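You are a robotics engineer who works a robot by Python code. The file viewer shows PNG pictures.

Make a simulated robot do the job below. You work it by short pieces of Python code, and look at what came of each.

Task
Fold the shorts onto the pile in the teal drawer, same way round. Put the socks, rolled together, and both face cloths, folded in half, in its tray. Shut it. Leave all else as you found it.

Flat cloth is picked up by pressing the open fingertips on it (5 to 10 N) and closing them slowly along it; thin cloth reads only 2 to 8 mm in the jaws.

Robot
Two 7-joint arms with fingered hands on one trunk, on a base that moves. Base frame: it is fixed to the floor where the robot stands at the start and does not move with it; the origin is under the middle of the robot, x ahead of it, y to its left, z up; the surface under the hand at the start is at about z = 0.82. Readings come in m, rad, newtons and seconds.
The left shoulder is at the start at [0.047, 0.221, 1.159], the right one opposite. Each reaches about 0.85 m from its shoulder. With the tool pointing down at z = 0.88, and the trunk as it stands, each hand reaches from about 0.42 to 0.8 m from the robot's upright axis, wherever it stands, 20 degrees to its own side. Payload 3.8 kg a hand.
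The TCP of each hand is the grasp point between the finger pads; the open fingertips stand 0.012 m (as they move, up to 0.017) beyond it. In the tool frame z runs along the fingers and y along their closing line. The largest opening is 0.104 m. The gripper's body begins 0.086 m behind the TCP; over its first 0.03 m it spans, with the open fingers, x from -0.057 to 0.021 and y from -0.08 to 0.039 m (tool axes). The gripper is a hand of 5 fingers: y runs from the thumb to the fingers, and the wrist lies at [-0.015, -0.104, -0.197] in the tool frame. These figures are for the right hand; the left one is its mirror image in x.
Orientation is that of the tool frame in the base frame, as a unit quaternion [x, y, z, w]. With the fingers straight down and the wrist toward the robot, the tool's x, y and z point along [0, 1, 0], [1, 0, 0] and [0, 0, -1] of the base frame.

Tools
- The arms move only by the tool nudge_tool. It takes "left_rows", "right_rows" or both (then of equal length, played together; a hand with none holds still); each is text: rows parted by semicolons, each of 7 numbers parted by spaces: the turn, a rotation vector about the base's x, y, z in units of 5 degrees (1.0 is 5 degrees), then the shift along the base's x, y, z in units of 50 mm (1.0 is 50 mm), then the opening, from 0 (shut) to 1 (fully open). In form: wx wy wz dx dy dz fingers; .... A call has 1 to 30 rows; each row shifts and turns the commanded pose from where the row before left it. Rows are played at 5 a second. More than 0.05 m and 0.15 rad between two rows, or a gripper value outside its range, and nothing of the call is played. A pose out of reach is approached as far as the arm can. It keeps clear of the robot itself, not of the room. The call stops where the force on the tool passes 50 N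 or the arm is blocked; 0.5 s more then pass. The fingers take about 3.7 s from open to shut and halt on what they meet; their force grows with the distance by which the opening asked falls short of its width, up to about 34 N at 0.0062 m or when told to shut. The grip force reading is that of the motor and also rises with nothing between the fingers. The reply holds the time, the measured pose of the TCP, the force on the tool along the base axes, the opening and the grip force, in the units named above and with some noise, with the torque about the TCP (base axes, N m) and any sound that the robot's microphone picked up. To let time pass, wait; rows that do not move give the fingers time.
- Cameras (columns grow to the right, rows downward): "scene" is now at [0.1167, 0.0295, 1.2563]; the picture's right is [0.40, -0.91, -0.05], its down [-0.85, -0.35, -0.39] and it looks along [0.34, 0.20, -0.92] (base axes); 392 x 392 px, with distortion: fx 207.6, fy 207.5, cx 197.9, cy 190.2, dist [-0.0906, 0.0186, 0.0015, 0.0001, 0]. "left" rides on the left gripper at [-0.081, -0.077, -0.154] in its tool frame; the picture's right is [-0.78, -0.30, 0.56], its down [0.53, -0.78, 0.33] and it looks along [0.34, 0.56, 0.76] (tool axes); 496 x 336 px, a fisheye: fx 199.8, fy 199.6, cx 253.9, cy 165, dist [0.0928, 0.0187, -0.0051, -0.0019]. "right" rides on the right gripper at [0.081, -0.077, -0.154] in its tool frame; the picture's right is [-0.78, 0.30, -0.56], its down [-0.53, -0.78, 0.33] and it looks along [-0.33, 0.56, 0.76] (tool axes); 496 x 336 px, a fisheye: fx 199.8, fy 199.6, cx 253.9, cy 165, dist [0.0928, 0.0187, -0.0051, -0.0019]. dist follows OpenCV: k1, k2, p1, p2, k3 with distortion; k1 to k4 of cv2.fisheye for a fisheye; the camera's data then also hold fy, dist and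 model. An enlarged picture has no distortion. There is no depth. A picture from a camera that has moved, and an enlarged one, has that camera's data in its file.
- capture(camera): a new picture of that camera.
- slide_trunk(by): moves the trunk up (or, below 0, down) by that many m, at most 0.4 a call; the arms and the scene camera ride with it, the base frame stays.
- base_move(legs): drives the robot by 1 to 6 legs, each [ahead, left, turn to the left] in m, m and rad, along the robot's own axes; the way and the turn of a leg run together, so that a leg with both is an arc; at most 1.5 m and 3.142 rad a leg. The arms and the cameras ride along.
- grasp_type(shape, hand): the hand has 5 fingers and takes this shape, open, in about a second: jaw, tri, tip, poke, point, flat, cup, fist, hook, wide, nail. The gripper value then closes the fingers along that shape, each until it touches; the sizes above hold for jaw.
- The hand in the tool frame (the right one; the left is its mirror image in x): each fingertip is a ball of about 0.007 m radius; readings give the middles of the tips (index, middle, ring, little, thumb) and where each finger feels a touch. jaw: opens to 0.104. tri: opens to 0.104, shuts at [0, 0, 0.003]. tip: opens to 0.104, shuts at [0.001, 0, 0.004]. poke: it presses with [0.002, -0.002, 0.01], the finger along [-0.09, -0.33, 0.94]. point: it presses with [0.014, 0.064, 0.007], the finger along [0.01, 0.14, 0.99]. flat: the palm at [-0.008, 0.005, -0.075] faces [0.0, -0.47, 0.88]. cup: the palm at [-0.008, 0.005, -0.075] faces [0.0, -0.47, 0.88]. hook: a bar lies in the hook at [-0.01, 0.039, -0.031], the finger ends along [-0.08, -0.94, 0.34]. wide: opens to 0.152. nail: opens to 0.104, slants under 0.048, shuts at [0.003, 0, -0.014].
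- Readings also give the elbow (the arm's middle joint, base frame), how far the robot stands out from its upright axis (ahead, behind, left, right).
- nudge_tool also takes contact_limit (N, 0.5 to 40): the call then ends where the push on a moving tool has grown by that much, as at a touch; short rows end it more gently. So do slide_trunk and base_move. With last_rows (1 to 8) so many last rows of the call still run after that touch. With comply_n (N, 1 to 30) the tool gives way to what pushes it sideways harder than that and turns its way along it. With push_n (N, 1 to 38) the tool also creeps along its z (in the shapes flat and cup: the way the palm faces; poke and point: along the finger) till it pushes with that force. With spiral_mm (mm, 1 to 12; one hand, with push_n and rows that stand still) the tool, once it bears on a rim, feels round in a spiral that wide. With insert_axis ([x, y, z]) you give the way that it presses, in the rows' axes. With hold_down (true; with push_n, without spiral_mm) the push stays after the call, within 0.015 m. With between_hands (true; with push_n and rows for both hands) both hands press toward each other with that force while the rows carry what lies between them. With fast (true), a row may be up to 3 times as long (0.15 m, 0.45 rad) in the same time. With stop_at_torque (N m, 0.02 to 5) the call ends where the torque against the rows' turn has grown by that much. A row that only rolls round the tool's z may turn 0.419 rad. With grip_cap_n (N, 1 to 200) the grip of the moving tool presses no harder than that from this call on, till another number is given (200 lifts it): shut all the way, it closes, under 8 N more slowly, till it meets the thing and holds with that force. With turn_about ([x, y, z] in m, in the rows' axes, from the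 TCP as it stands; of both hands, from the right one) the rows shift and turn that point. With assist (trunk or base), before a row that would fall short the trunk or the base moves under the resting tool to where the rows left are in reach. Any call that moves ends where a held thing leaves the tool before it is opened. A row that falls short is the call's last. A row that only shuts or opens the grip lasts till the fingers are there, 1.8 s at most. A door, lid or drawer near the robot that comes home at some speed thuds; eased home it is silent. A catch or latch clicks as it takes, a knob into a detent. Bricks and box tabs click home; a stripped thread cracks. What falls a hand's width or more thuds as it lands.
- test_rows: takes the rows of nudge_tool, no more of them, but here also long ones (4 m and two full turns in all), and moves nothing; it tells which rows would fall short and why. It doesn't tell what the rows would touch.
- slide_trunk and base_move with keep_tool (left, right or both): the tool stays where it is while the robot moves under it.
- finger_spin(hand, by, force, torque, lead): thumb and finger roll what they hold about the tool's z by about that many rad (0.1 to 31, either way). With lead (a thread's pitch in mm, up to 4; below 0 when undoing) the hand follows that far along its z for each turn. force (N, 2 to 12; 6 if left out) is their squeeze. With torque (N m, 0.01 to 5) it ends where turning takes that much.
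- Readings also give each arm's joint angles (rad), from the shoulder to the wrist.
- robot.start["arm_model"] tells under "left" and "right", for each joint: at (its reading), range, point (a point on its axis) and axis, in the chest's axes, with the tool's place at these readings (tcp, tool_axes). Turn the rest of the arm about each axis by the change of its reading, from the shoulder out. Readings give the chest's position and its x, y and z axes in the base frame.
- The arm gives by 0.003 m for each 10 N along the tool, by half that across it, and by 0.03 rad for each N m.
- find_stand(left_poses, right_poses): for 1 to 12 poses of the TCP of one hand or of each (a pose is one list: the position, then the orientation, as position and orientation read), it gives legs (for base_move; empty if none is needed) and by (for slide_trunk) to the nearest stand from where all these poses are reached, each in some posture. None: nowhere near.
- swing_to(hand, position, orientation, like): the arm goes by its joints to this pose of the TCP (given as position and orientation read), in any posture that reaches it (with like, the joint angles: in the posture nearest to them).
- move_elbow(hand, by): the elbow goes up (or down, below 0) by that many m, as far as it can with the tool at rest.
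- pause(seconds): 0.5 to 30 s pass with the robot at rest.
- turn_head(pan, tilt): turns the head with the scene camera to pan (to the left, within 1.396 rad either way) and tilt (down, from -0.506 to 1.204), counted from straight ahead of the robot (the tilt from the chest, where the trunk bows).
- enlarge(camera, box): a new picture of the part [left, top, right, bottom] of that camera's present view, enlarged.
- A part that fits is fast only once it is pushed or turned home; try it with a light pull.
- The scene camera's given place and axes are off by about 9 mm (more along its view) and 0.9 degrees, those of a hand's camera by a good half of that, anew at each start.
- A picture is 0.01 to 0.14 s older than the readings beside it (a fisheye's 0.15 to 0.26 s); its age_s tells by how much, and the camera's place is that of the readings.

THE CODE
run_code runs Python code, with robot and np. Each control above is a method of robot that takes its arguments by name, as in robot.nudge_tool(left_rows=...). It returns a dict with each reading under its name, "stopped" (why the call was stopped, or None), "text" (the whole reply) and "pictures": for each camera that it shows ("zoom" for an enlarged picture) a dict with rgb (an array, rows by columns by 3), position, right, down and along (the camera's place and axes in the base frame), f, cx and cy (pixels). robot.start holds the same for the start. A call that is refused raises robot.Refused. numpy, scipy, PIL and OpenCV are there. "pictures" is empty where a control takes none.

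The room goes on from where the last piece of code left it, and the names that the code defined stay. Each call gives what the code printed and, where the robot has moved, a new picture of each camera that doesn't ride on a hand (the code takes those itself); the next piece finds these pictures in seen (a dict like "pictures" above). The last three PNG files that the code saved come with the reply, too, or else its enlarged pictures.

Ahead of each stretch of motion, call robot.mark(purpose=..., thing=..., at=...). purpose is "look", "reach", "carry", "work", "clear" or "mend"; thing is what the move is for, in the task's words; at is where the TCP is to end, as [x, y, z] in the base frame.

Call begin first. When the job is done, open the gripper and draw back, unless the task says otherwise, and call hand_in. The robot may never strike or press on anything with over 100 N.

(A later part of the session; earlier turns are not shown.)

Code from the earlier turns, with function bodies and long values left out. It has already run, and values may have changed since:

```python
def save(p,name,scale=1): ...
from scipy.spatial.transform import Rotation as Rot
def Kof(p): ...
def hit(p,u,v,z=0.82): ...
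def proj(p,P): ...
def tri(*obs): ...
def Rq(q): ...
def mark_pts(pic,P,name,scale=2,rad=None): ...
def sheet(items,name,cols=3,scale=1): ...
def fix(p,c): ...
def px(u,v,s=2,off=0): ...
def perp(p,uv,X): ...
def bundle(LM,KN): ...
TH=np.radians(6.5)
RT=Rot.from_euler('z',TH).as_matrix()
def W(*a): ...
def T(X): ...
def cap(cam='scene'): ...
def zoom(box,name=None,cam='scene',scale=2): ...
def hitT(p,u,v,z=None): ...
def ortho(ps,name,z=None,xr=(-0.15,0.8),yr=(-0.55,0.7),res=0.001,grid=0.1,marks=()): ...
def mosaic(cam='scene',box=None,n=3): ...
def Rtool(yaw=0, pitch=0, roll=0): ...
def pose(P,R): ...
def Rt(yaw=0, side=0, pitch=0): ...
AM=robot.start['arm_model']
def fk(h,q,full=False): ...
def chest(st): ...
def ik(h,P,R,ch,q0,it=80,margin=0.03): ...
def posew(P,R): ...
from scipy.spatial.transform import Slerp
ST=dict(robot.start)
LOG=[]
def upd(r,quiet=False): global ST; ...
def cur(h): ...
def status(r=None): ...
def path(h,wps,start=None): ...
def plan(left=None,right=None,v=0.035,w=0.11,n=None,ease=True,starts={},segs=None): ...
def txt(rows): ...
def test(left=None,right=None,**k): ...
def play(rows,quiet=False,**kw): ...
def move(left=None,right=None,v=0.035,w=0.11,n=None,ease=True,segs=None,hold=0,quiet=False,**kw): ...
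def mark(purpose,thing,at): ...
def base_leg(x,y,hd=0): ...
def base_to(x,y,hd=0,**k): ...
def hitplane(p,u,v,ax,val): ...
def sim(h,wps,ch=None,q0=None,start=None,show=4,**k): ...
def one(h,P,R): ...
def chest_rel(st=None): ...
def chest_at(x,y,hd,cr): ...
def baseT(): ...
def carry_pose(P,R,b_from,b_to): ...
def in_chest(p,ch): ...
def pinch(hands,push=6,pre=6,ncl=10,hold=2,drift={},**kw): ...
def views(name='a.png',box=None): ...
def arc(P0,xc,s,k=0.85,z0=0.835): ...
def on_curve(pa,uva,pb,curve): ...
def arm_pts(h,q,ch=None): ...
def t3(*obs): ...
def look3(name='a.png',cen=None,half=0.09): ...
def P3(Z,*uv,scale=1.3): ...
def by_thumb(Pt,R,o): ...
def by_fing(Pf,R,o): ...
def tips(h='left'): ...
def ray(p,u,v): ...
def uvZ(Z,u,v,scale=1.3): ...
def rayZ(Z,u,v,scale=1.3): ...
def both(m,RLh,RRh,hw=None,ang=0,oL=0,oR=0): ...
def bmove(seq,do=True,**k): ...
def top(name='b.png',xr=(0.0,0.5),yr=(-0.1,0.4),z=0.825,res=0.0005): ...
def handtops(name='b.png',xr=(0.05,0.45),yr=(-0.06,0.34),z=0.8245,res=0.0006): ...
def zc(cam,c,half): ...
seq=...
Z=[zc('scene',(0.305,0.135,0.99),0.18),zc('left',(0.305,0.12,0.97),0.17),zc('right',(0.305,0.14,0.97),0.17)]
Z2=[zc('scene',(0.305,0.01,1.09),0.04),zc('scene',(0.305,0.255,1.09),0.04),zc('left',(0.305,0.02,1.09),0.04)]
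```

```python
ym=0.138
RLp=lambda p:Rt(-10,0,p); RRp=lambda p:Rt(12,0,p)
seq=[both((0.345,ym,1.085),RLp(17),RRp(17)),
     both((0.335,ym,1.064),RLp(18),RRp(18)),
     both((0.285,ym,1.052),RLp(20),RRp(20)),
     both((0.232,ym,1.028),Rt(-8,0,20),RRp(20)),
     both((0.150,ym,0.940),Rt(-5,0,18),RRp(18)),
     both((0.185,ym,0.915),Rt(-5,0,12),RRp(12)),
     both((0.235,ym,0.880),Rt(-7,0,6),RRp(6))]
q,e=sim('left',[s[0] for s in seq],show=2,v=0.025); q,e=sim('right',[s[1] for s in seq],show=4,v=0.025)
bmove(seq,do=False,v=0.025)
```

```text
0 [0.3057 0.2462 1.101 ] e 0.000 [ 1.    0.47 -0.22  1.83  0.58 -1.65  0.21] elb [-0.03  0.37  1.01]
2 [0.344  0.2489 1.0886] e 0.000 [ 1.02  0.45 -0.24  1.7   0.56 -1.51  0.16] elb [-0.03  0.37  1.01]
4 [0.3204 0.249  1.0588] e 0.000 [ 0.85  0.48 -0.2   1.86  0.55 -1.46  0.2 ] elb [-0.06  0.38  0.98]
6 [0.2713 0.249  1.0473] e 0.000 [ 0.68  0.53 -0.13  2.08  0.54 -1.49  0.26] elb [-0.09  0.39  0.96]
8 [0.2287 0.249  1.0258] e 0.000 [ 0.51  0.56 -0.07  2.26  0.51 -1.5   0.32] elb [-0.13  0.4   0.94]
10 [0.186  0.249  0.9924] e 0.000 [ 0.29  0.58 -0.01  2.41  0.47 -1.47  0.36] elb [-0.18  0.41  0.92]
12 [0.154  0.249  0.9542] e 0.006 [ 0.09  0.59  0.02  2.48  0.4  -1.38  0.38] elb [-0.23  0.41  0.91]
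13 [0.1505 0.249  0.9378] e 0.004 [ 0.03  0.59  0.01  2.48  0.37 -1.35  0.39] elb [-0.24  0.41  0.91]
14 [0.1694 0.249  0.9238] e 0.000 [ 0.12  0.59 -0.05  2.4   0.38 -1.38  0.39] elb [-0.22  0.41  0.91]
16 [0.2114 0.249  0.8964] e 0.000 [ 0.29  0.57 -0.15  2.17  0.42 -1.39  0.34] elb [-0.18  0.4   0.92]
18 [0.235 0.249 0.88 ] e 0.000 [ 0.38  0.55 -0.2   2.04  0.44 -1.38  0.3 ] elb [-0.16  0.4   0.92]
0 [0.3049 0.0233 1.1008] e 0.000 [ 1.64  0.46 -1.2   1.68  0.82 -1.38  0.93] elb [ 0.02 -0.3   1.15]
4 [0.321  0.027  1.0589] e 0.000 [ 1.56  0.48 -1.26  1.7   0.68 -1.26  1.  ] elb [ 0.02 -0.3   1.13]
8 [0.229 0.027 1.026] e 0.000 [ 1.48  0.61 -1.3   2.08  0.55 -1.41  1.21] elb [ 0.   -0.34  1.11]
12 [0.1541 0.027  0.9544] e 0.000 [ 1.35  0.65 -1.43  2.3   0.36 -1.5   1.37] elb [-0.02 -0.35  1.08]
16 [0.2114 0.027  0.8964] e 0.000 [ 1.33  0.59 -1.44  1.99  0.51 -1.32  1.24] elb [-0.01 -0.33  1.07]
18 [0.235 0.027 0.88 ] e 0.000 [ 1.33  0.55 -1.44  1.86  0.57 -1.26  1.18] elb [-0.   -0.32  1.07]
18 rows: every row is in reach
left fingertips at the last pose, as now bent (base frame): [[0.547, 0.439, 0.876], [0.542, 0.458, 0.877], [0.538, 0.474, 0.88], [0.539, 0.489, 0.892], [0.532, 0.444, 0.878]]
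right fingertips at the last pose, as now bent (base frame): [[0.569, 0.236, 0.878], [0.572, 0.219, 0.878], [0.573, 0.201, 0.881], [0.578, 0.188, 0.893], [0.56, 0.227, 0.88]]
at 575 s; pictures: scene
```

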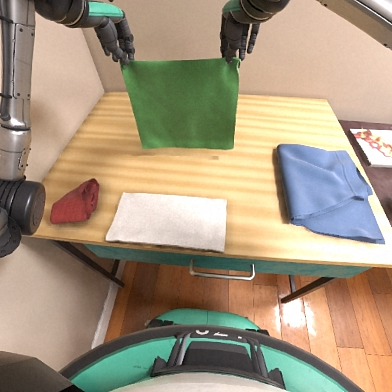

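```python
seq=[both((0.345,ym,1.085),RLp(17),RRp(17)),
     both((0.335,ym,1.064),RLp(17),RRp(17)),
     both((0.285,ym,1.052),Rt(-8,0,16),RRp(16)),
     both((0.234,ym,1.028),Rt(-6,0,14),RRp(14)),
     both((0.158,ym,0.940),Rt(-3,0,9),RRp(9)),
     both((0.190,ym,0.914),Rt(-4,0,7),RRp(7)),
     both((0.238,ym,0.876),Rt(-7,0,4),RRp(4))]
q,e=sim('left',[s[0] for s in seq],show=3,v=0.025)
mark('work','green face cloth',seq[-1][0][0])
r=bmove(seq,v=0.025)
Z=look3('a.png',np.array([0.23,0.135,0.84]),0.17)
handtops('b.png',xr=(0.1,0.4),yr=(-0.07,0.33))
```

```text
0 [0.3057 0.2462 1.101 ] e 0.000 [ 1.    0.47 -0.22  1.83  0.58 -1.65  0.21] elb [-0.03  0.37  1.01]
3 [0.3391 0.249  1.0691] e 0.000 [ 0.95  0.46 -0.23  1.75  0.55 -1.48  0.17] elb [-0.04  0.37  1.  ]
6 [0.2736 0.249  1.048 ] e 0.000 [ 0.76  0.52 -0.17  2.03  0.53 -1.58  0.29] elb [-0.08  0.39  0.97]
9 [0.2121 0.249  1.0115] e 0.000 [ 0.55  0.57 -0.11  2.25  0.51 -1.64  0.37] elb [-0.12  0.4   0.94]
12 [0.1617 0.249  0.9545] e 0.000 [ 0.27  0.59 -0.06  2.41  0.45 -1.6   0.43] elb [-0.19  0.41  0.92]
15 [0.1974 0.249  0.908 ] e 0.000 [ 0.31  0.57 -0.15  2.22  0.42 -1.49  0.38] elb [-0.18  0.4   0.92]
18 [0.238 0.249 0.876] e 0.000 [ 0.41  0.53 -0.22  2.    0.45 -1.41  0.29] elb [-0.15  0.39  0.92]
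18 rows: every row is in reach
left fingertips at the last pose, as now bent (base frame): [[0.55, 0.44, 0.872], [0.545, 0.459, 0.873], [0.541, 0.475, 0.876], [0.542, 0.49, 0.888], [0.535, 0.445, 0.875]]
right fingertips at the last pose, as now bent (base frame): [[0.572, 0.237, 0.873], [0.575, 0.22, 0.874], [0.576, 0.201, 0.877], [0.581, 0.188, 0.889], [0.563, 0.227, 0.877]]
t=579.5 stopped: None | base T [-0.2937  0.0271] hd -0.3
   left [0.238  0.2489 0.8754] F [-0.2 -1.1  0. ] w 0.0017 g 34.1 q [ 0.41  0.53 -0.22  2.    0.45 -1.4   0.28] elb [-0.15  0.39  0.92]
   right [0.2384 0.0273 0.8764] F [1.3 1.  0.1] w 0.0025 g 33.9 q [ 1.32  0.52 -1.42  1.82  0.6  -1.26  1.14] elb [-0.   -0.32  1.06]
   > left joints allow a turn about the tool's z of: [3.491, -1.92]
   > right joints allow a turn about the tool's z of: [2.443, -2.618]
   > stops so far: 3
at 579 s; pictures: scene, a.png, b.png
```

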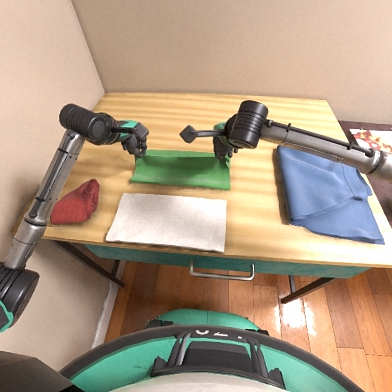

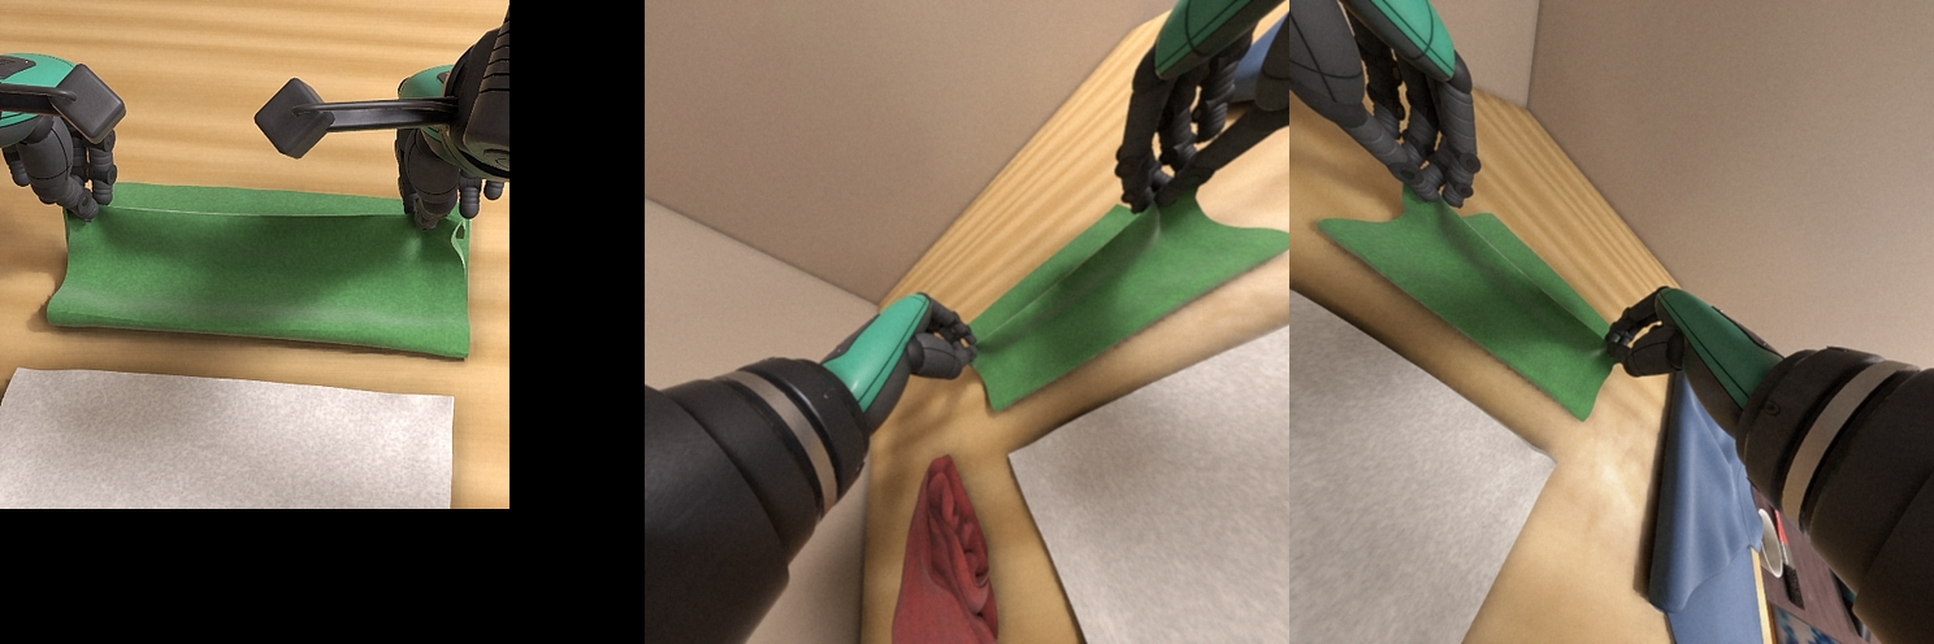

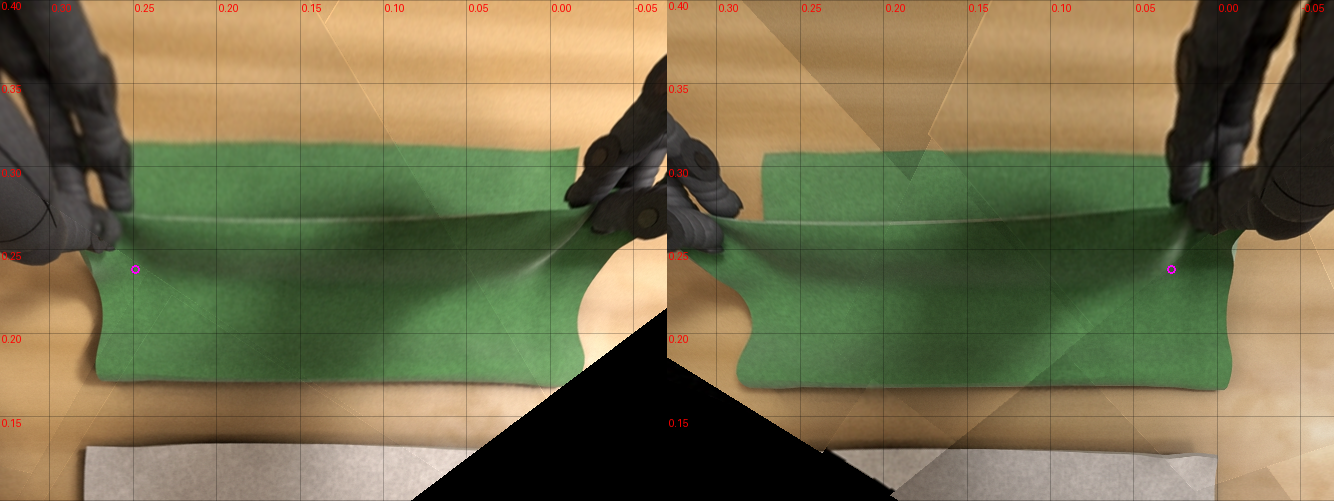

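```python
mark('work','green face cloth',(0.287,0.247,0.838))
L=[((0.275,0.247,0.866),Rt(-7,0,8),0),((0.289,0.247,0.855),Rt(-7,0,8),0),((0.285,0.247,0.839),Rt(-7,0,3),0)]
R_=[((0.273,0.021,0.863),Rt(10,0,8),0),((0.286,0.021,0.852),Rt(10,0,8),0),((0.282,0.021,0.836),Rt(10,0,3),0)]
r=move(left=L,right=R_,v=0.012)
Z=look3('a.png',np.array([0.25,0.135,0.83]),0.17)
handtops('b.png',xr=(0.1,0.4),yr=(-0.07,0.33))
```

```text
t=581.4 stopped: None | base T [-0.2936  0.0271] hd -0.3
   left [0.2853 0.2463 0.8399] F [ 0.  -2.6  1.7] w 0.0017 g 33.8 q [ 0.52  0.46 -0.28  1.75  0.42 -1.29  0.23] elb [-0.12  0.37  0.92]
   right [0.2823 0.0215 0.8364] F [1.7 1.9 1.7] w 0.0025 g 34.2 q [ 1.3   0.46 -1.44  1.59  0.6  -1.14  1.09] elb [ 0.   -0.3   1.05]
   > left joints allow a turn about the tool's z of: [2.094, -2.618]
   > right joints allow a turn about the tool's z of: [1.745, -1.92]
   > stops so far: 3
at 581 s; pictures: scene, a.png, b.png
```

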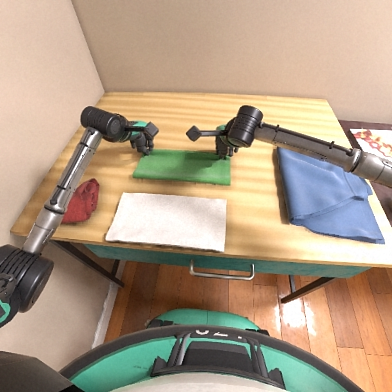

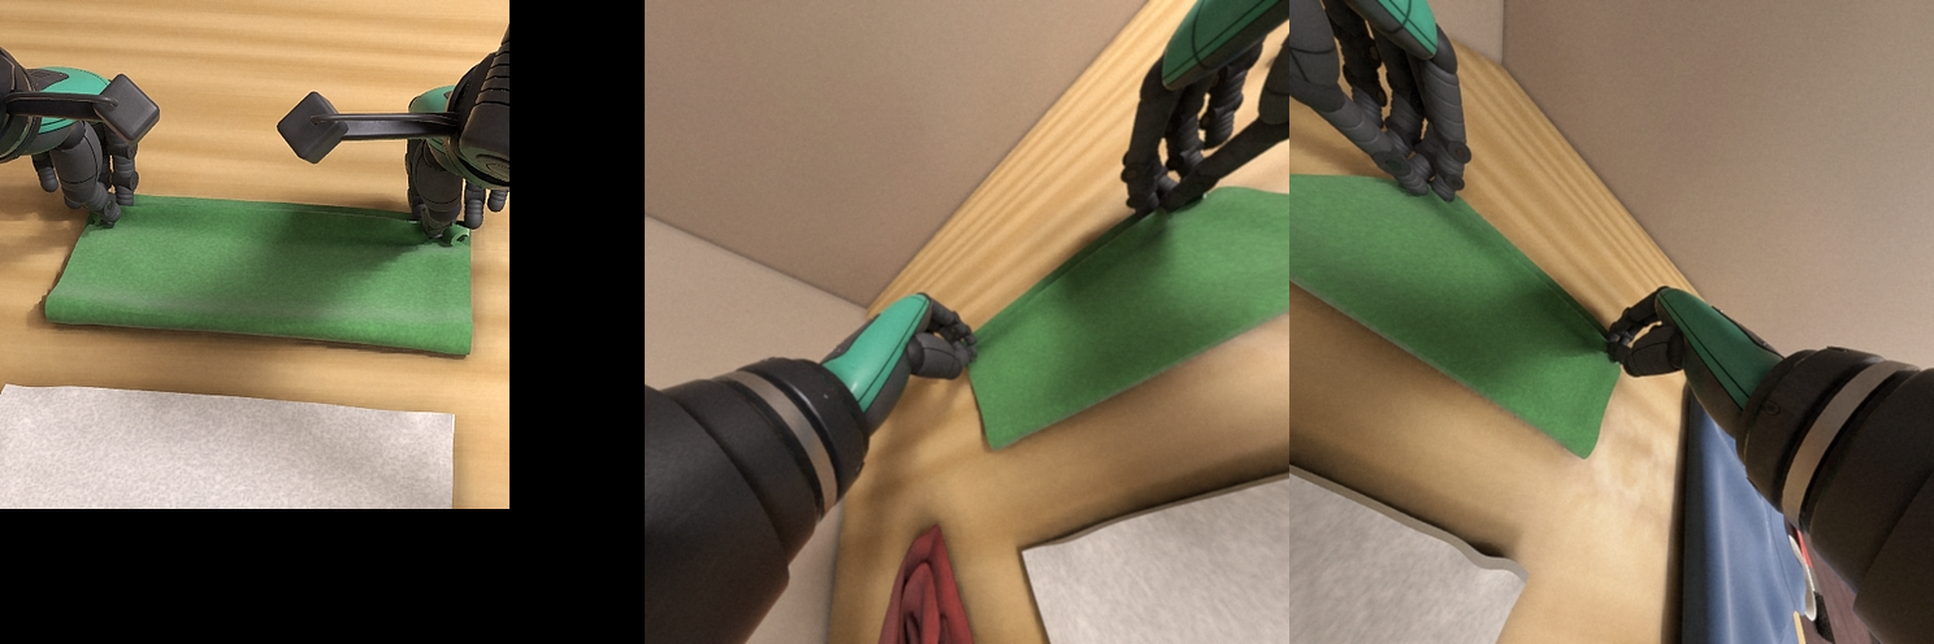

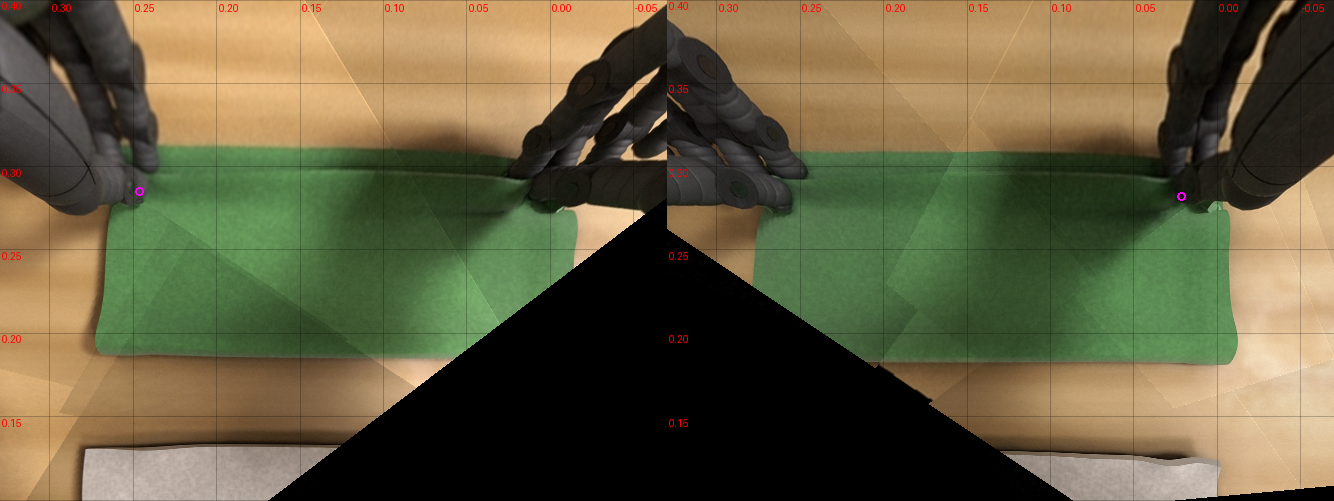

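```python
PL,RL=cur('left'); PR,RR=cur('right')
mark('clear','green face cloth',PL+[0,0,0.05])
r=move(left=[(PL+[0.004,0,0],RL,0.36),(PL+[0.004,0.0,0.045],RL,0.36)],right=[(PR+[0.004,0,0],RR,0.36),(PR+[0.004,-0.0,0.045],RR,0.36)],segs=[6,3])
Z=look3('a.png',np.array([0.25,0.135,0.83]),0.17)
handtops('b.png',xr=(0.1,0.4),yr=(-0.07,0.33))
```

```text
t=584.6 stopped: None | base T [-0.2937  0.0271] hd -0.3
   left [0.2886 0.2475 0.8845] F [-0.1 -0.3  0.2] w 0.0375 g 0.0 q [ 0.6   0.47 -0.27  1.79  0.45 -1.4   0.24] elb [-0.11  0.37  0.94]
   right [0.2852 0.0208 0.8805] F [ 1.1  0.2 -0.3] w 0.0395 g 0.2 q [ 1.36  0.47 -1.41  1.62  0.68 -1.2   1.06] elb [ 0.01 -0.3   1.07]
   > left joints allow a turn about the tool's z of: [2.269, -2.793]
   > right joints allow a turn about the tool's z of: [1.92, -1.92]
   > stops so far: 3
at 585 s; pictures: scene, a.png, b.png
```

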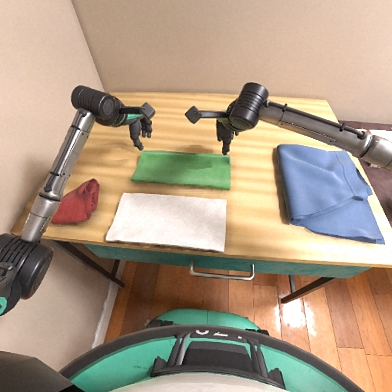

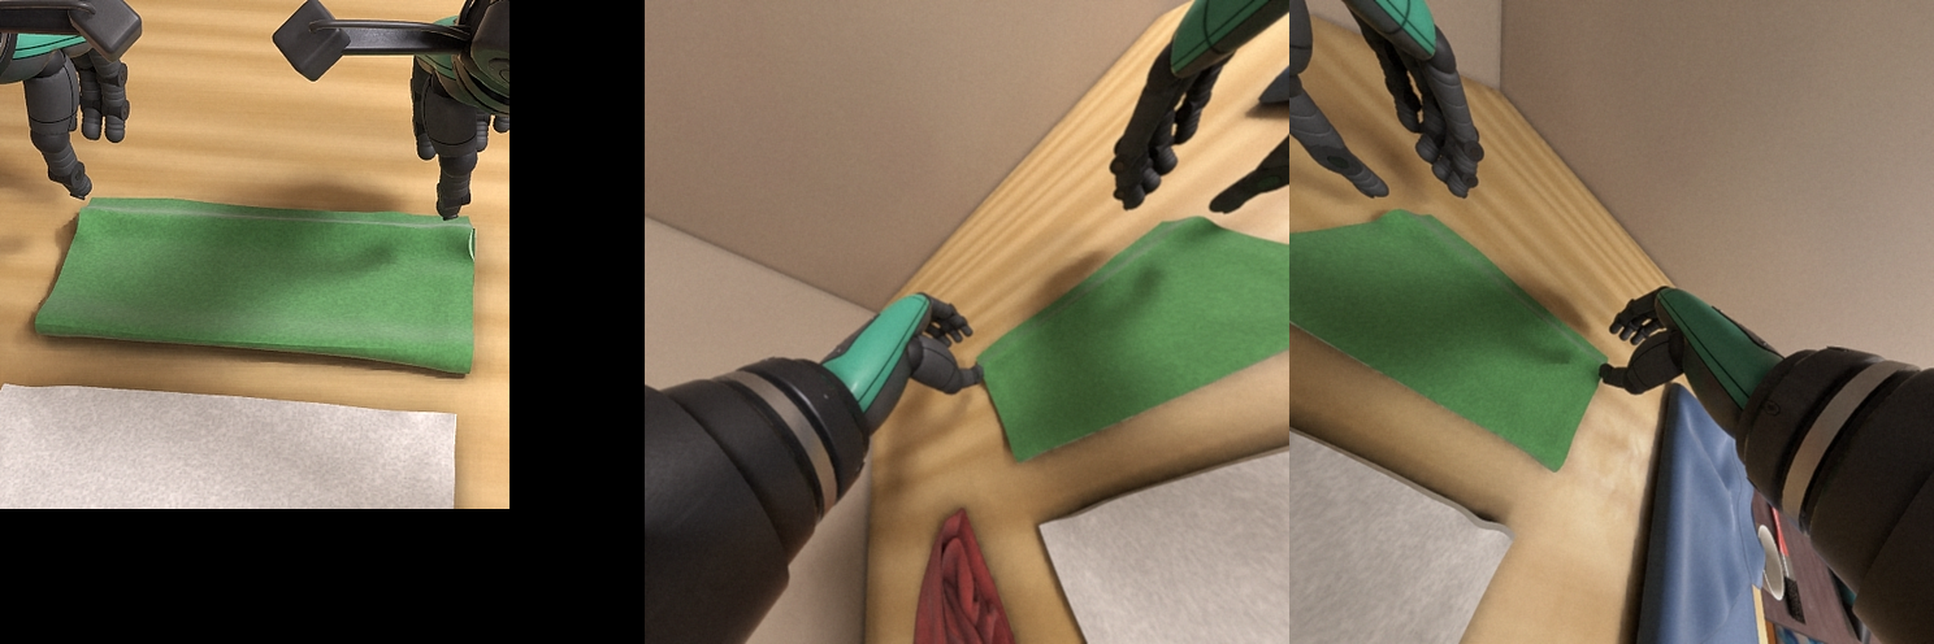

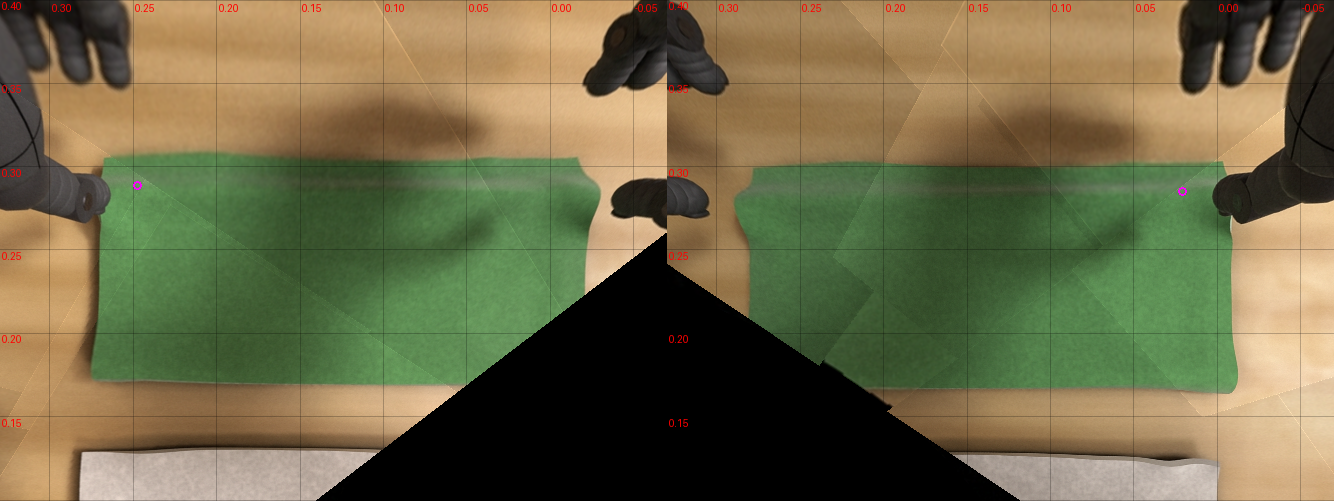

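```python
I=top('b.png',xr=(-0.08,0.42),yr=(-0.48,0.06),z=0.83)
a=zoom([262,130,392,260],'a.png',scale=3)
print({k:v for k,v in ST.items() if 'stand' in k or 'chest' in k or 'out' in k})
print(ST['text'][:1500])
```

```text
{'stands out': [0.65, 0.39, 0.42, 0.4], 'chest position': [0.0371, 0.1671, 1.1642], 'chest axes': [[0.9856, 0.1106, -0.1278], [-0.1115, 0.9938, 0.0], [0.127, 0.0143, 0.9918]], "left joints allow a turn about the tool's z of": [2.269, -2.793], "right joints allow a turn about the tool's z of": [1.92, -1.92], 'left hand out of reach, approached as far as the arm can': 'row 1'}
time_s: 584.6
left_position: [0.5881, 0.4511, 0.8845]
left_orientation: [0.71, 0.703, 0.021, 0.02]
left_wrist_force: [-0.1, -0.3, 0.2]
left_ft_torque: [0.04, -0.01, 0.01]
left_grip_width: 0.0375
left_gripper_force: 0.0
left_shape: jaw
left_fingertips: [[-0.0056, 0.0267, 0.0044], [0.0112, 0.0265, 0.004], [0.0281, 0.0259, 0.0002], [0.0424, 0.0284, -0.012], [-0.0006, -0.0269, 0.0039]]
left_joint angles: [0.595, 0.469, -0.271, 1.787, 0.45, -1.398, 0.236]
left_elbow: [0.1809, 0.5321, 0.9359]
right_position: [0.6104, 0.2255, 0.8805]
right_orientation: [0.598, 0.801, 0.023, 0.015]
right_wrist_force: [1.1, 0.3, -0.3]
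right_ft_torque: [-0.03, 0.12, 0.03]
right_grip_width: 0.0395
right_gripper_force: 0.2
right_shape: jaw
right_fingertips: [[0.0066, 0.0255, 0.0042], [-0.0113, 0.0257, 0.0038], [-0.0278, 0.0265, 0.0004], [-0.043, 0.0286, -0.0115], [-0.0003, -0.0266, 0.0029]]
right_joint angles: [1.365, 0.466, -1.41, 1.623, 0.677, -1.203, 1.063]
right_elbow: [0.371, -0.124, 1.074]
left joints allow a turn about the tool's z of: [2.269, -2.793]
right joints allow a turn about the tool's z of: [1.92, -1.92]
trunk travel left (down, up): [-0.236, 0.22]
robot x, y, heading: [0.0345, 0.1662, 0.108]
stands out: [0.65, 0.39, 0.42, 0.4]
chest position: [0.0371, 0.1671, 1.1642]
chest axes: [[0.9856, 0.1106, -0.1278], [-0.1115, 0.9938, 0.0], [0.127, 0.0143, 0.9918]]
head pan, tilt: [0.099, 0.799]
stops so far: 3
at 585 s; pictures: b.png, a.png
```

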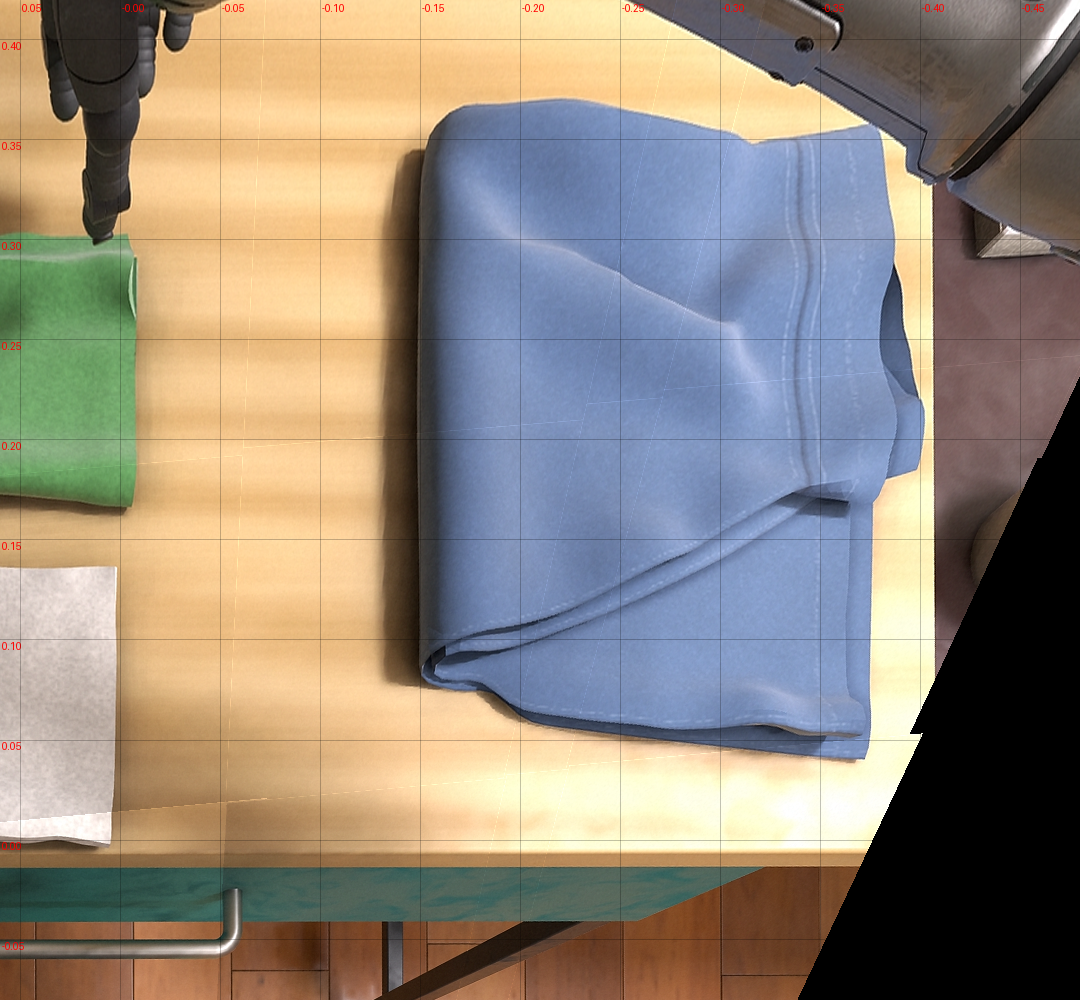

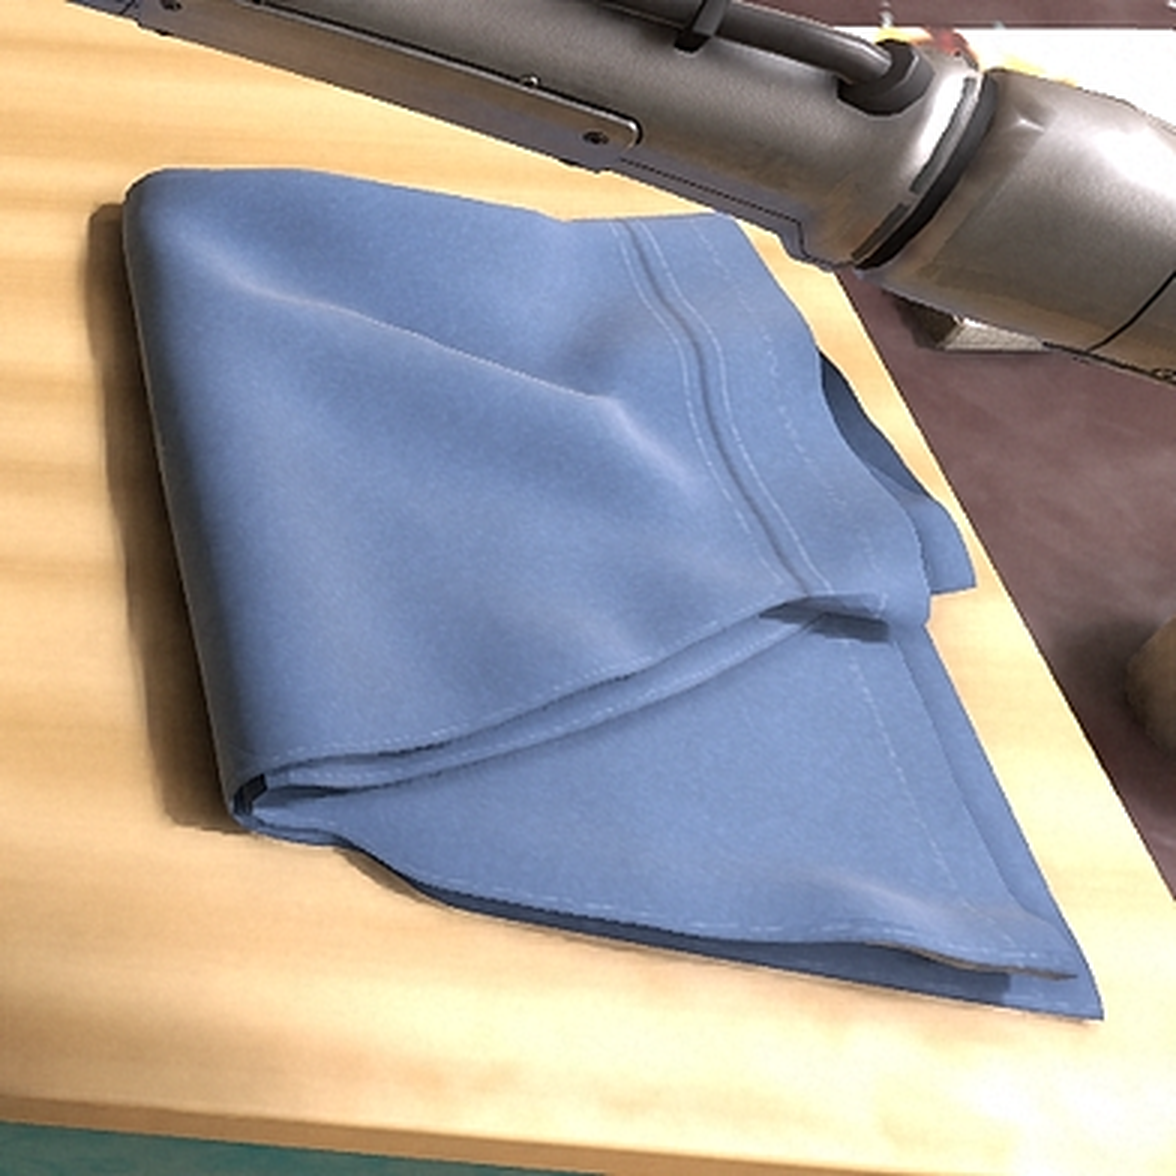

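```python
p=cap(); print(T(p['position']))
for uv in [(215,324),(215,311),(150,327),(280,334)]:
    print(uv,[np.round(hitT(p,*uv,z=z)-[-0.2937,0.0271,0],3) for z in (1.1,0.79,0.66,0.3)])
print(sorted(set((l['stands out'][0]) for l in LOG if 'stands out' in l))[:6])
print(sorted(set((tuple(l['trunk travel left (down, up)']),tuple(np.round(l['chest position'][2:],3))) for l in LOG if 'trunk travel left (down, up)' in l))[::4])
a=zoom([120,270,320,392],'a.png',scale=2)
```

```text
[-0.1635  0.0373  1.275 ]
(215, 324) [array([0.139, 0.002, 1.1  ]), array([ 0.154, -0.012,  0.79 ]), array([ 0.16 , -0.018,  0.66 ]), array([ 0.177, -0.035,  0.3  ])]
(215, 311) [array([0.147, 0.003, 1.1  ]), array([ 0.178, -0.011,  0.79 ]), array([ 0.19 , -0.017,  0.66 ]), array([ 0.225, -0.033,  0.3  ])]
(150, 327) [array([0.132, 0.049, 1.1  ]), array([0.135, 0.117, 0.79 ]), array([0.136, 0.146, 0.66 ]), array([0.139, 0.226, 0.3  ])]
(280, 334) [array([ 0.136, -0.045,  1.1  ]), array([ 0.146, -0.142,  0.79 ]), array([ 0.15 , -0.183,  0.66 ]), array([ 0.162, -0.295,  0.3  ])]
[0.52, 0.53, 0.54, 0.55, 0.56, 0.57]
[((-0.238, 0.219), (np.float64(1.164),)), ((-0.237, 0.219), (np.float64(1.165),)), ((-0.236, 0.22), (np.float64(1.164),)), ((-0.235, 0.221), (np.float64(1.161),)), ((-0.035, 0.421), (np.float64(0.935),))]
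at 585 s; pictures: a.png
```

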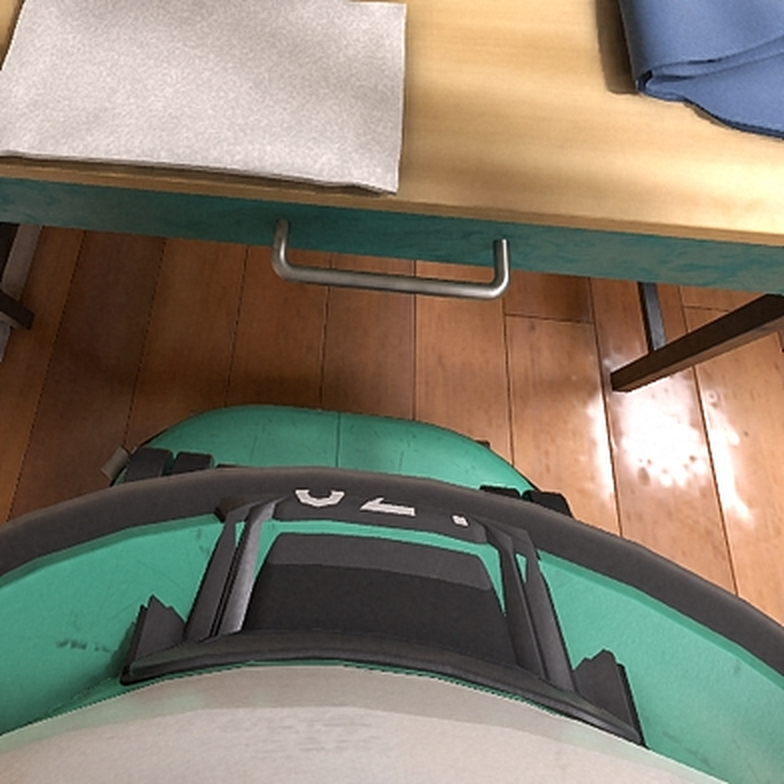

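```python
for i,l in enumerate(LOG[:22]):
    if 'left_position' in l:
        b=l['robot x, y, heading']
        print(i,l['time_s'],'base',np.round(T([b[0],b[1],0])[:2],3),round(np.degrees(b[2]-TH),1),'L',np.round(T(l['left_position']),3),np.round(l['left_joint angles'],2),'elb',np.round(T(l['left_elbow']),2),'F',np.round(np.array(l['left_wrist_force'])@RT,1),'R',np.round(T(l['right_position']),2),l['stopped'])
print(AM['left']['range']); print(AM['right']['range'])
```

```text
0 1.6 base [-0.347 -0.133] -6.4 L [0.07  0.16  0.885] [-0.4   0.42  0.52  2.5   0.63 -1.22  0.05] elb [-0.37  0.22  0.92] F [ 0.   0.3 -0.4] R [ 0.23 -0.27  0.87] None
1 8.1 base [-0.642 -0.145] -1.2 L [-0.253  0.187  0.885] [-0.4   0.41  0.52  2.5   0.63 -1.21  0.05] elb [-0.7   0.21  0.92] F [ 0.1  0.1 -0.5] R [-0.05 -0.22  0.87] stopped in leg 1: the robot was blocked (the scanner: something stands in an arm's way); the commanded pose is now the measured one
2 9.2 base [-0.642 -0.145] -1.2 L [-0.253  0.187  0.885] [-0.4   0.41  0.52  2.5   0.63 -1.21  0.05] elb [-0.7   0.21  0.92] F [ 0.   0.1 -0.4] R [-0.05 -0.22  0.87] None
3 11.1 base [-0.642 -0.145] -1.2 L [-0.253  0.187  0.885] [-0.4   0.41  0.52  2.5   0.63 -1.21  0.05] elb [-0.7   0.21  0.92] F [ 0.   0.1 -0.3] R [-0.05 -0.22  0.87] None
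4 13.9 base [-0.642 -0.145] -1.2 L [-0.253  0.187  0.885] [-0.4   0.41  0.52  2.5   0.63 -1.21  0.05] elb [-0.7   0.21  0.92] F [ 0.1  0.1 -0.4] R [-0.05 -0.22  0.87] None
5 15.9 base [-0.642 -0.145] -1.2 L [-0.253  0.187  0.885] [-0.4   0.41  0.52  2.5   0.63 -1.21  0.05] elb [-0.7   0.21  0.92] F [-0.2  0.  -0.6] R [-0.05 -0.22  0.87] None
6 17.2 base [-0.642 -0.145] -1.2 L [-0.213  0.142  0.857] [-0.36  0.3   0.28  2.43  0.35 -0.98  0.08] elb [-0.69  0.17  0.9 ] F [ 0.   0.  -0.7] R [-0.05 -0.22  0.87] stopped in row 4 (left hand): the arm was blocked; the commanded pose is now the measured one
7 19.0 base [-0.636 -0.246] -1.1 L [-0.205  0.041  0.857] [-0.36  0.3   0.28  2.44  0.35 -0.98  0.08] elb [-0.69  0.07  0.9 ] F [ 0.   0.1 -0.4] R [-0.05 -0.32  0.87] None
8 21.0 base [-0.636 -0.246] -1.1 L [-0.077 -0.006  0.764] [-0.1   0.1   0.04  1.71 -0.01  0.04  0.12] elb [-0.62  0.    0.87] F [-0.3  0.2 -0.6] R [-0.05 -0.32  0.87] None
9 23.5 base [-0.636 -0.246] -1.1 L [-0.038 -0.004  0.732] [ 0.05  0.1   0.03  1.47 -0.02  0.13  0.11] elb [-0.57  0.    0.87] F [-0.3  0.  -0.5] R [-0.05 -0.32  0.87] None
10 25.6 base [-0.636 -0.246] -1.1 L [-0.038 -0.005  0.733] [ 0.05  0.1   0.03  1.47 -0.02  0.13  0.11] elb [-0.57  0.    0.87] F [ 0.4 -0.3  1.8] R [-0.05 -0.32  0.87] None
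11 27.1 base [-0.636 -0.246] -1.1 L [-0.038 -0.004  0.732] [ 0.05  0.1   0.03  1.46 -0.02  0.13  0.11] elb [-0.57  0.    0.87] F [-0.2 -0.2 -0.5] R [-0.05 -0.32  0.87] None
12 27.9 base [-0.636 -0.246] -1.1 L [-0.029 -0.005  0.725] [ 0.09  0.09  0.02  1.4  -0.02  0.15  0.11] elb [-0.56  0.    0.87] F [-0.2  0.1 -0.9] R [-0.05 -0.32  0.87] None
13 29.5 base [-0.636 -0.246] -1.1 L [-0.027 -0.005  0.724] [ 0.1   0.09  0.02  1.4  -0.02  0.15  0.1 ] elb [-0.56  0.    0.87] F [ 4.4  0.1 -0.7] R [-0.04 -0.32  0.87] None
14 32.9 base [-0.636 -0.246] -1.1 L [-0.315 -0.003  0.723] [-0.82  0.04  0.09  1.98 -0.01  0.48  0.09] elb [-0.8  -0.01  0.96] F [ 9.3  2.7 -0.7] R [-0.04 -0.32  0.87] None
15 36.3 base [-0.636 -0.246] -1.1 L [-0.037 -0.006  0.717] [ 0.07  0.09  0.02  1.41 -0.01  0.16  0.09] elb [-0.57  0.    0.87] F [-10.1  -0.1  -6.3] R [-0.05 -0.32  0.87] None
16 37.8 base [-0.636 -0.246] -1.1 L [-0.013 -0.006  0.717] [ 0.16  0.09  0.01  1.31 -0.01  0.17  0.09] elb [-0.54  0.    0.87] F [-16.   -0.2  -5.5] R [-0.05 -0.32  0.87] None
17 42.9 base [-0.636 -0.246] -1.1 L [-0.013 -0.129  0.929] [ 0.84  0.22 -0.35  1.6   0.37 -1.54  0.16] elb [-0.37  0.02  0.96] F [0.1 0.6 0.6] R [-0.02 -0.55  0.92] None
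18 46.5 base [-0.636 -0.246] -1.1 L [-0.013 -0.13   0.93 ] [ 1.71  0.4  -0.48  1.77  0.82 -2.01  0.48] elb [-0.23  0.07  0.86] F [-0.3  0.3 -0.3] R [-0.02 -0.55  0.92] None
19 48.0 base [-0.636 -0.246] -1.1 L [-0.013 -0.13   0.929] [ 2.2   0.78 -1.16  1.76  1.35 -1.58  0.71] elb [-0.27  0.15  0.97] F [ 0.1  0.4 -0.3] R [-0.02 -0.55  0.92] None
20 49.6 base [-0.636 -0.246] -1.1 L [-0.013 -0.13   0.928] [ 2.18  0.78 -1.16  1.77  1.35 -1.57  0.71] elb [-0.27  0.15  0.97] F [-0.2  0.3 -0.4] R [-0.02 -0.55  0.92] None
21 51.5 base [-0.636 -0.246] -1.1 L [ 0.101 -0.258  0.9  ] [ 2.2   0.22 -1.26  1.08  1.18 -1.42  0.59] elb [-0.21  0.    0.97] F [-0.2  0.3 -0.3] R [ 0.09 -0.68  0.9 ] None
[[-1.15192, 2.96706], [-0.40143, 2.56563], [-2.56563, 2.56563], [0.03491, 2.51327], [-2.86234, 2.86234], [-2.00713, 2.00713], [-3.00197, 3.00197]]
[[-1.15192, 2.96706], [-0.40143, 2.56563], [-2.56563, 2.56563], [0.03491, 2.51327], [-2.86234, 2.86234], [-2.00713, 2.00713], [-3.00197, 3.00197]]
at 585 s; pictures: none, as the robot has not moved
```

```python
def relchest(l):
    b=l['robot x, y, heading']; Rb=Rot.from_euler('z',b[2]).as_matrix(); cp,cR=chest(l)
    return Rb.T@(cp-np.array([b[0],b[1],0])),Rb.T@cR
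HI=relchest(ST); LO=relchest([l for l in LOG if 'chest position' in l and l['chest position'][2]<1.0][0])
print(HI,LO)
def chat(x,y,hd=0,f=0):
    Rb=Rot.from_euler('z',TH+np.radians(hd)).as_matrix(); o=W([x,y,0]); o[2]=0
    p_=HI[0]*(1-f)+LO[0]*f; R_=Slerp([0,1],Rot.from_matrix([HI[1],LO[1]]))(f).as_matrix()
    return o+Rb@p_,Rb@R_
Q0={'left':[0.6,0.47,-0.27,1.79,0.45,-1.4,0.24],'right':[1.36,0.47,-1.41,1.62,0.68,-1.2,1.06]}
def chk(h,P,R,ch,q0=None,pr=True):
    q,e=ik(h,W(np.array(P,float)),R,ch,Q0[h] if q0 is None else q0,it=200)
    if pr: print('  ',h,P,'e %.3f'%e,np.round(q,2),'elb',np.round(T(ch[0]+ch[1]@fk(h,q,True)[2][3]),2))
    return q,e
for bx,f in((-0.60,0),(-0.64,0),(-0.64,0.5)):
    ch=chat(bx,-0.22,0,f); print(bx,f)
    for R in (Rt(-90,0,0),Rt(-90,20,0),Rt(-60,15,0),Rt(-45,0,0),Rt(0,0,0),Rt(-45,10,10)):
        chk('left',(0.115,-0.165,0.835),R,ch)
    chk('right',(0.078,-0.335,0.835),Rt(0,0,0),ch)
```

```text
(array([0.0027, 0.0006, 1.1642]), array([[ 0.9918, -0.0037,  0.1278],
       [ 0.0037,  1.    ,  0.0005],
       [-0.1278,  0.    ,  0.9918]])) (array([ 0.1003, -0.0003,  0.9368]), array([[ 0.898 ,  0.0015,  0.4399],
       [-0.0013,  1.    , -0.0007],
       [-0.4399,  0.    ,  0.898 ]]))
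-0.6 0
   left (0.115, -0.165, 0.835) e 0.081 [ 1.34  0.   -0.63  0.36  1.15 -1.39 -1.45] elb [-0.28 -0.01  1.08]
   left (0.115, -0.165, 0.835) e 0.019 [ 1.45 -0.09 -0.75  0.06  1.41 -1.06 -1.81] elb [-0.27 -0.04  1.11]
   left (0.115, -0.165, 0.835) e 0.000 [ 1.23  0.02 -0.63  0.58  0.88 -0.96 -0.93] elb [-0.29 -0.01  1.05]
   left (0.115, -0.165, 0.835) e 0.008 [ 1.46 -0.11 -0.72  0.07  1.14 -0.9  -0.83] elb [-0.27 -0.05  1.11]
   left (0.115, -0.165, 0.835) e 0.000 [ 1.15 -0.07 -0.54  0.7   0.15 -1.07  0.45] elb [-0.3  -0.03  1.03]
   left (0.115, -0.165, 0.835) e 0.000 [ 1.07  0.11 -0.59  0.84  0.81 -0.86 -0.61] elb [-0.31  0.02  1.01]
   right (0.078, -0.335, 0.835) e 0.000 [ 1.36  0.44 -1.38  1.15  0.8  -1.01  0.86] elb [-0.29 -0.54  1.07]
-0.64 0
   left (0.115, -0.165, 0.835) e 0.111 [ 1.44 -0.05 -0.68  0.16  1.24 -1.3  -1.55] elb [-0.31 -0.03  1.11]
   left (0.115, -0.165, 0.835) e 0.061 [ 1.32  0.03 -0.82  0.4   1.36 -1.08 -1.64] elb [-0.32 -0.01  1.07]
   left (0.115, -0.165, 0.835) e 0.040 [ 1.45 -0.13 -1.06  0.06  1.47 -0.81 -1.18] elb [-0.32 -0.06  1.1 ]
   left (0.115, -0.165, 0.835) e 0.058 [ 1.45 -0.12 -0.89  0.06  1.29 -0.88 -0.83] elb [-0.32 -0.06  1.11]
   left (0.115, -0.165, 0.835) e 0.022 [ 1.46 -0.22 -0.89  0.06  0.57 -0.77  0.4 ] elb [-0.32 -0.08  1.11]
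   left (0.115, -0.165, 0.835) e 0.009 [ 1.42 -0.1  -0.94  0.09  1.45 -0.65 -1.02] elb [-0.32 -0.05  1.1 ]
   right (0.078, -0.335, 0.835) e 0.000 [ 1.39  0.28 -1.37  0.83  0.88 -0.92  0.69] elb [-0.32 -0.49  1.08]
-0.64 0.5
   left (0.115, -0.165, 0.835) e 0.060 [ 1.68  0.   -0.54  0.36  1.11 -1.55 -1.35] elb [-0.26 -0.01  1.01]
   left (0.115, -0.165, 0.835) e 0.000 [ 1.62  0.04 -0.57  0.5   1.15 -1.3  -1.49] elb [-0.26 -0.    0.99]
   left (0.115, -0.165, 0.835) e 0.000 [ 1.47  0.09 -0.58  0.85  0.82 -1.24 -0.76] elb [-0.27  0.01  0.95]
   left (0.115, -0.165, 0.835) e 0.000 [ 1.55  0.01 -0.48  0.63  0.79 -1.26 -0.53] elb [-0.26 -0.01  0.98]
   left (0.115, -0.165, 0.835) e 0.000 [ 1.41 -0.04 -0.51  0.93  0.2  -1.36  0.43] elb [-0.28 -0.02  0.93]
   left (0.115, -0.165, 0.835) e 0.000 [ 1.32  0.14 -0.52  1.07  0.74 -1.14 -0.47] elb [-0.29  0.03  0.91]
   right (0.078, -0.335, 0.835) e 0.000 [ 1.64  0.49 -1.25  1.29  0.87 -1.25  0.79] elb [-0.28 -0.55  0.99]
at 585 s; pictures: none, as the robot has not moved
```

```python
mark('reach','shorts',(0.215,-0.205,0.85))
r=base_to(-0.40,-0.12,0)
I=top('b.png',xr=(-0.08,0.42),yr=(-0.48,0.06),z=0.83)
L=[((0.20,-0.02,0.905),Rt(-18,0,0),0.5),((0.215,-0.205,0.885),Rt(-35,0,0),0.6)]
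R_=[((0.15,-0.24,0.905),Rt(12,0,0),0.2),((0.133,-0.33,0.865),Rt(15,0,0),0.1)]
sim('left',L,show=3); sim('right',R_,show=3); t=test(left=L,right=R_)
```

```text
t=587.0 stopped: None | base T [-0.403  -0.1194] hd -0.1
   left [0.181  0.0967 0.8838] F [-0.1  0.5  0.2] w 0.0375 g 0.1 q [ 0.6   0.47 -0.27  1.78  0.45 -1.4   0.24] elb [-0.21  0.22  0.94]
   right [ 0.1783 -0.1298  0.8806] F [1.3 0.3 0. ] w 0.0395 g 0.1 q [ 1.36  0.47 -1.41  1.62  0.68 -1.2   1.06] elb [-0.1  -0.45  1.07]
   > stops so far: 3
0 [0.181  0.0967 0.8838] e 0.000 [ 0.6   0.47 -0.27  1.79  0.45 -1.4   0.24] elb [-0.21  0.22  0.94]
3 [0.1947 0.0201 0.9019] e 0.000 [ 0.75  0.35 -0.4   1.68  0.45 -1.46  0.21] elb [-0.17  0.18  0.95]
6 [ 0.2056 -0.0729  0.9041] e 0.000 [ 0.88  0.18 -0.53  1.52  0.44 -1.44  0.17] elb [-0.14  0.13  0.96]
9 [ 0.2133 -0.167   0.8939] e 0.000 [ 0.98  0.   -0.63  1.28  0.44 -1.34  0.1 ] elb [-0.12  0.08  0.99]
11 [ 0.215 -0.205  0.885] e 0.000 [ 1.03 -0.08 -0.66  1.15  0.44 -1.27  0.07] elb [-0.12  0.06  1.  ]
0 [ 0.1783 -0.1298  0.8806] e 0.000 [ 1.36  0.47 -1.41  1.62  0.68 -1.2   1.06] elb [-0.1  -0.45  1.07]
3 [ 0.1576 -0.2069  0.9036] e 0.000 [ 1.38  0.72 -1.36  1.81  0.81 -1.2   0.95] elb [-0.13 -0.52  1.09]
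6 [ 0.1388 -0.2956  0.8883] e 0.000 [ 1.32  0.99 -1.35  1.91  0.91 -1.06  0.78] elb [-0.19 -0.57  1.1 ]
8 [ 0.133 -0.33   0.865] e 0.000 [ 1.28  1.08 -1.36  1.91  0.93 -0.95  0.7 ] elb [-0.21 -0.59  1.1 ]
11 rows: every row is in reach
left fingertips at the last pose, as now bent (base frame): [[0.586, -0.025, 0.881], [0.594, -0.01, 0.881], [0.602, 0.005, 0.885], [0.61, 0.016, 0.897], [0.542, 0.006, 0.882]]
right fingertips at the last pose, as now bent (base frame): [[0.521, -0.125, 0.861], [0.527, -0.141, 0.861], [0.533, -0.157, 0.864], [0.541, -0.17, 0.877], [0.473, -0.15, 0.862]]
at 587 s; pictures: scene, b.png
```

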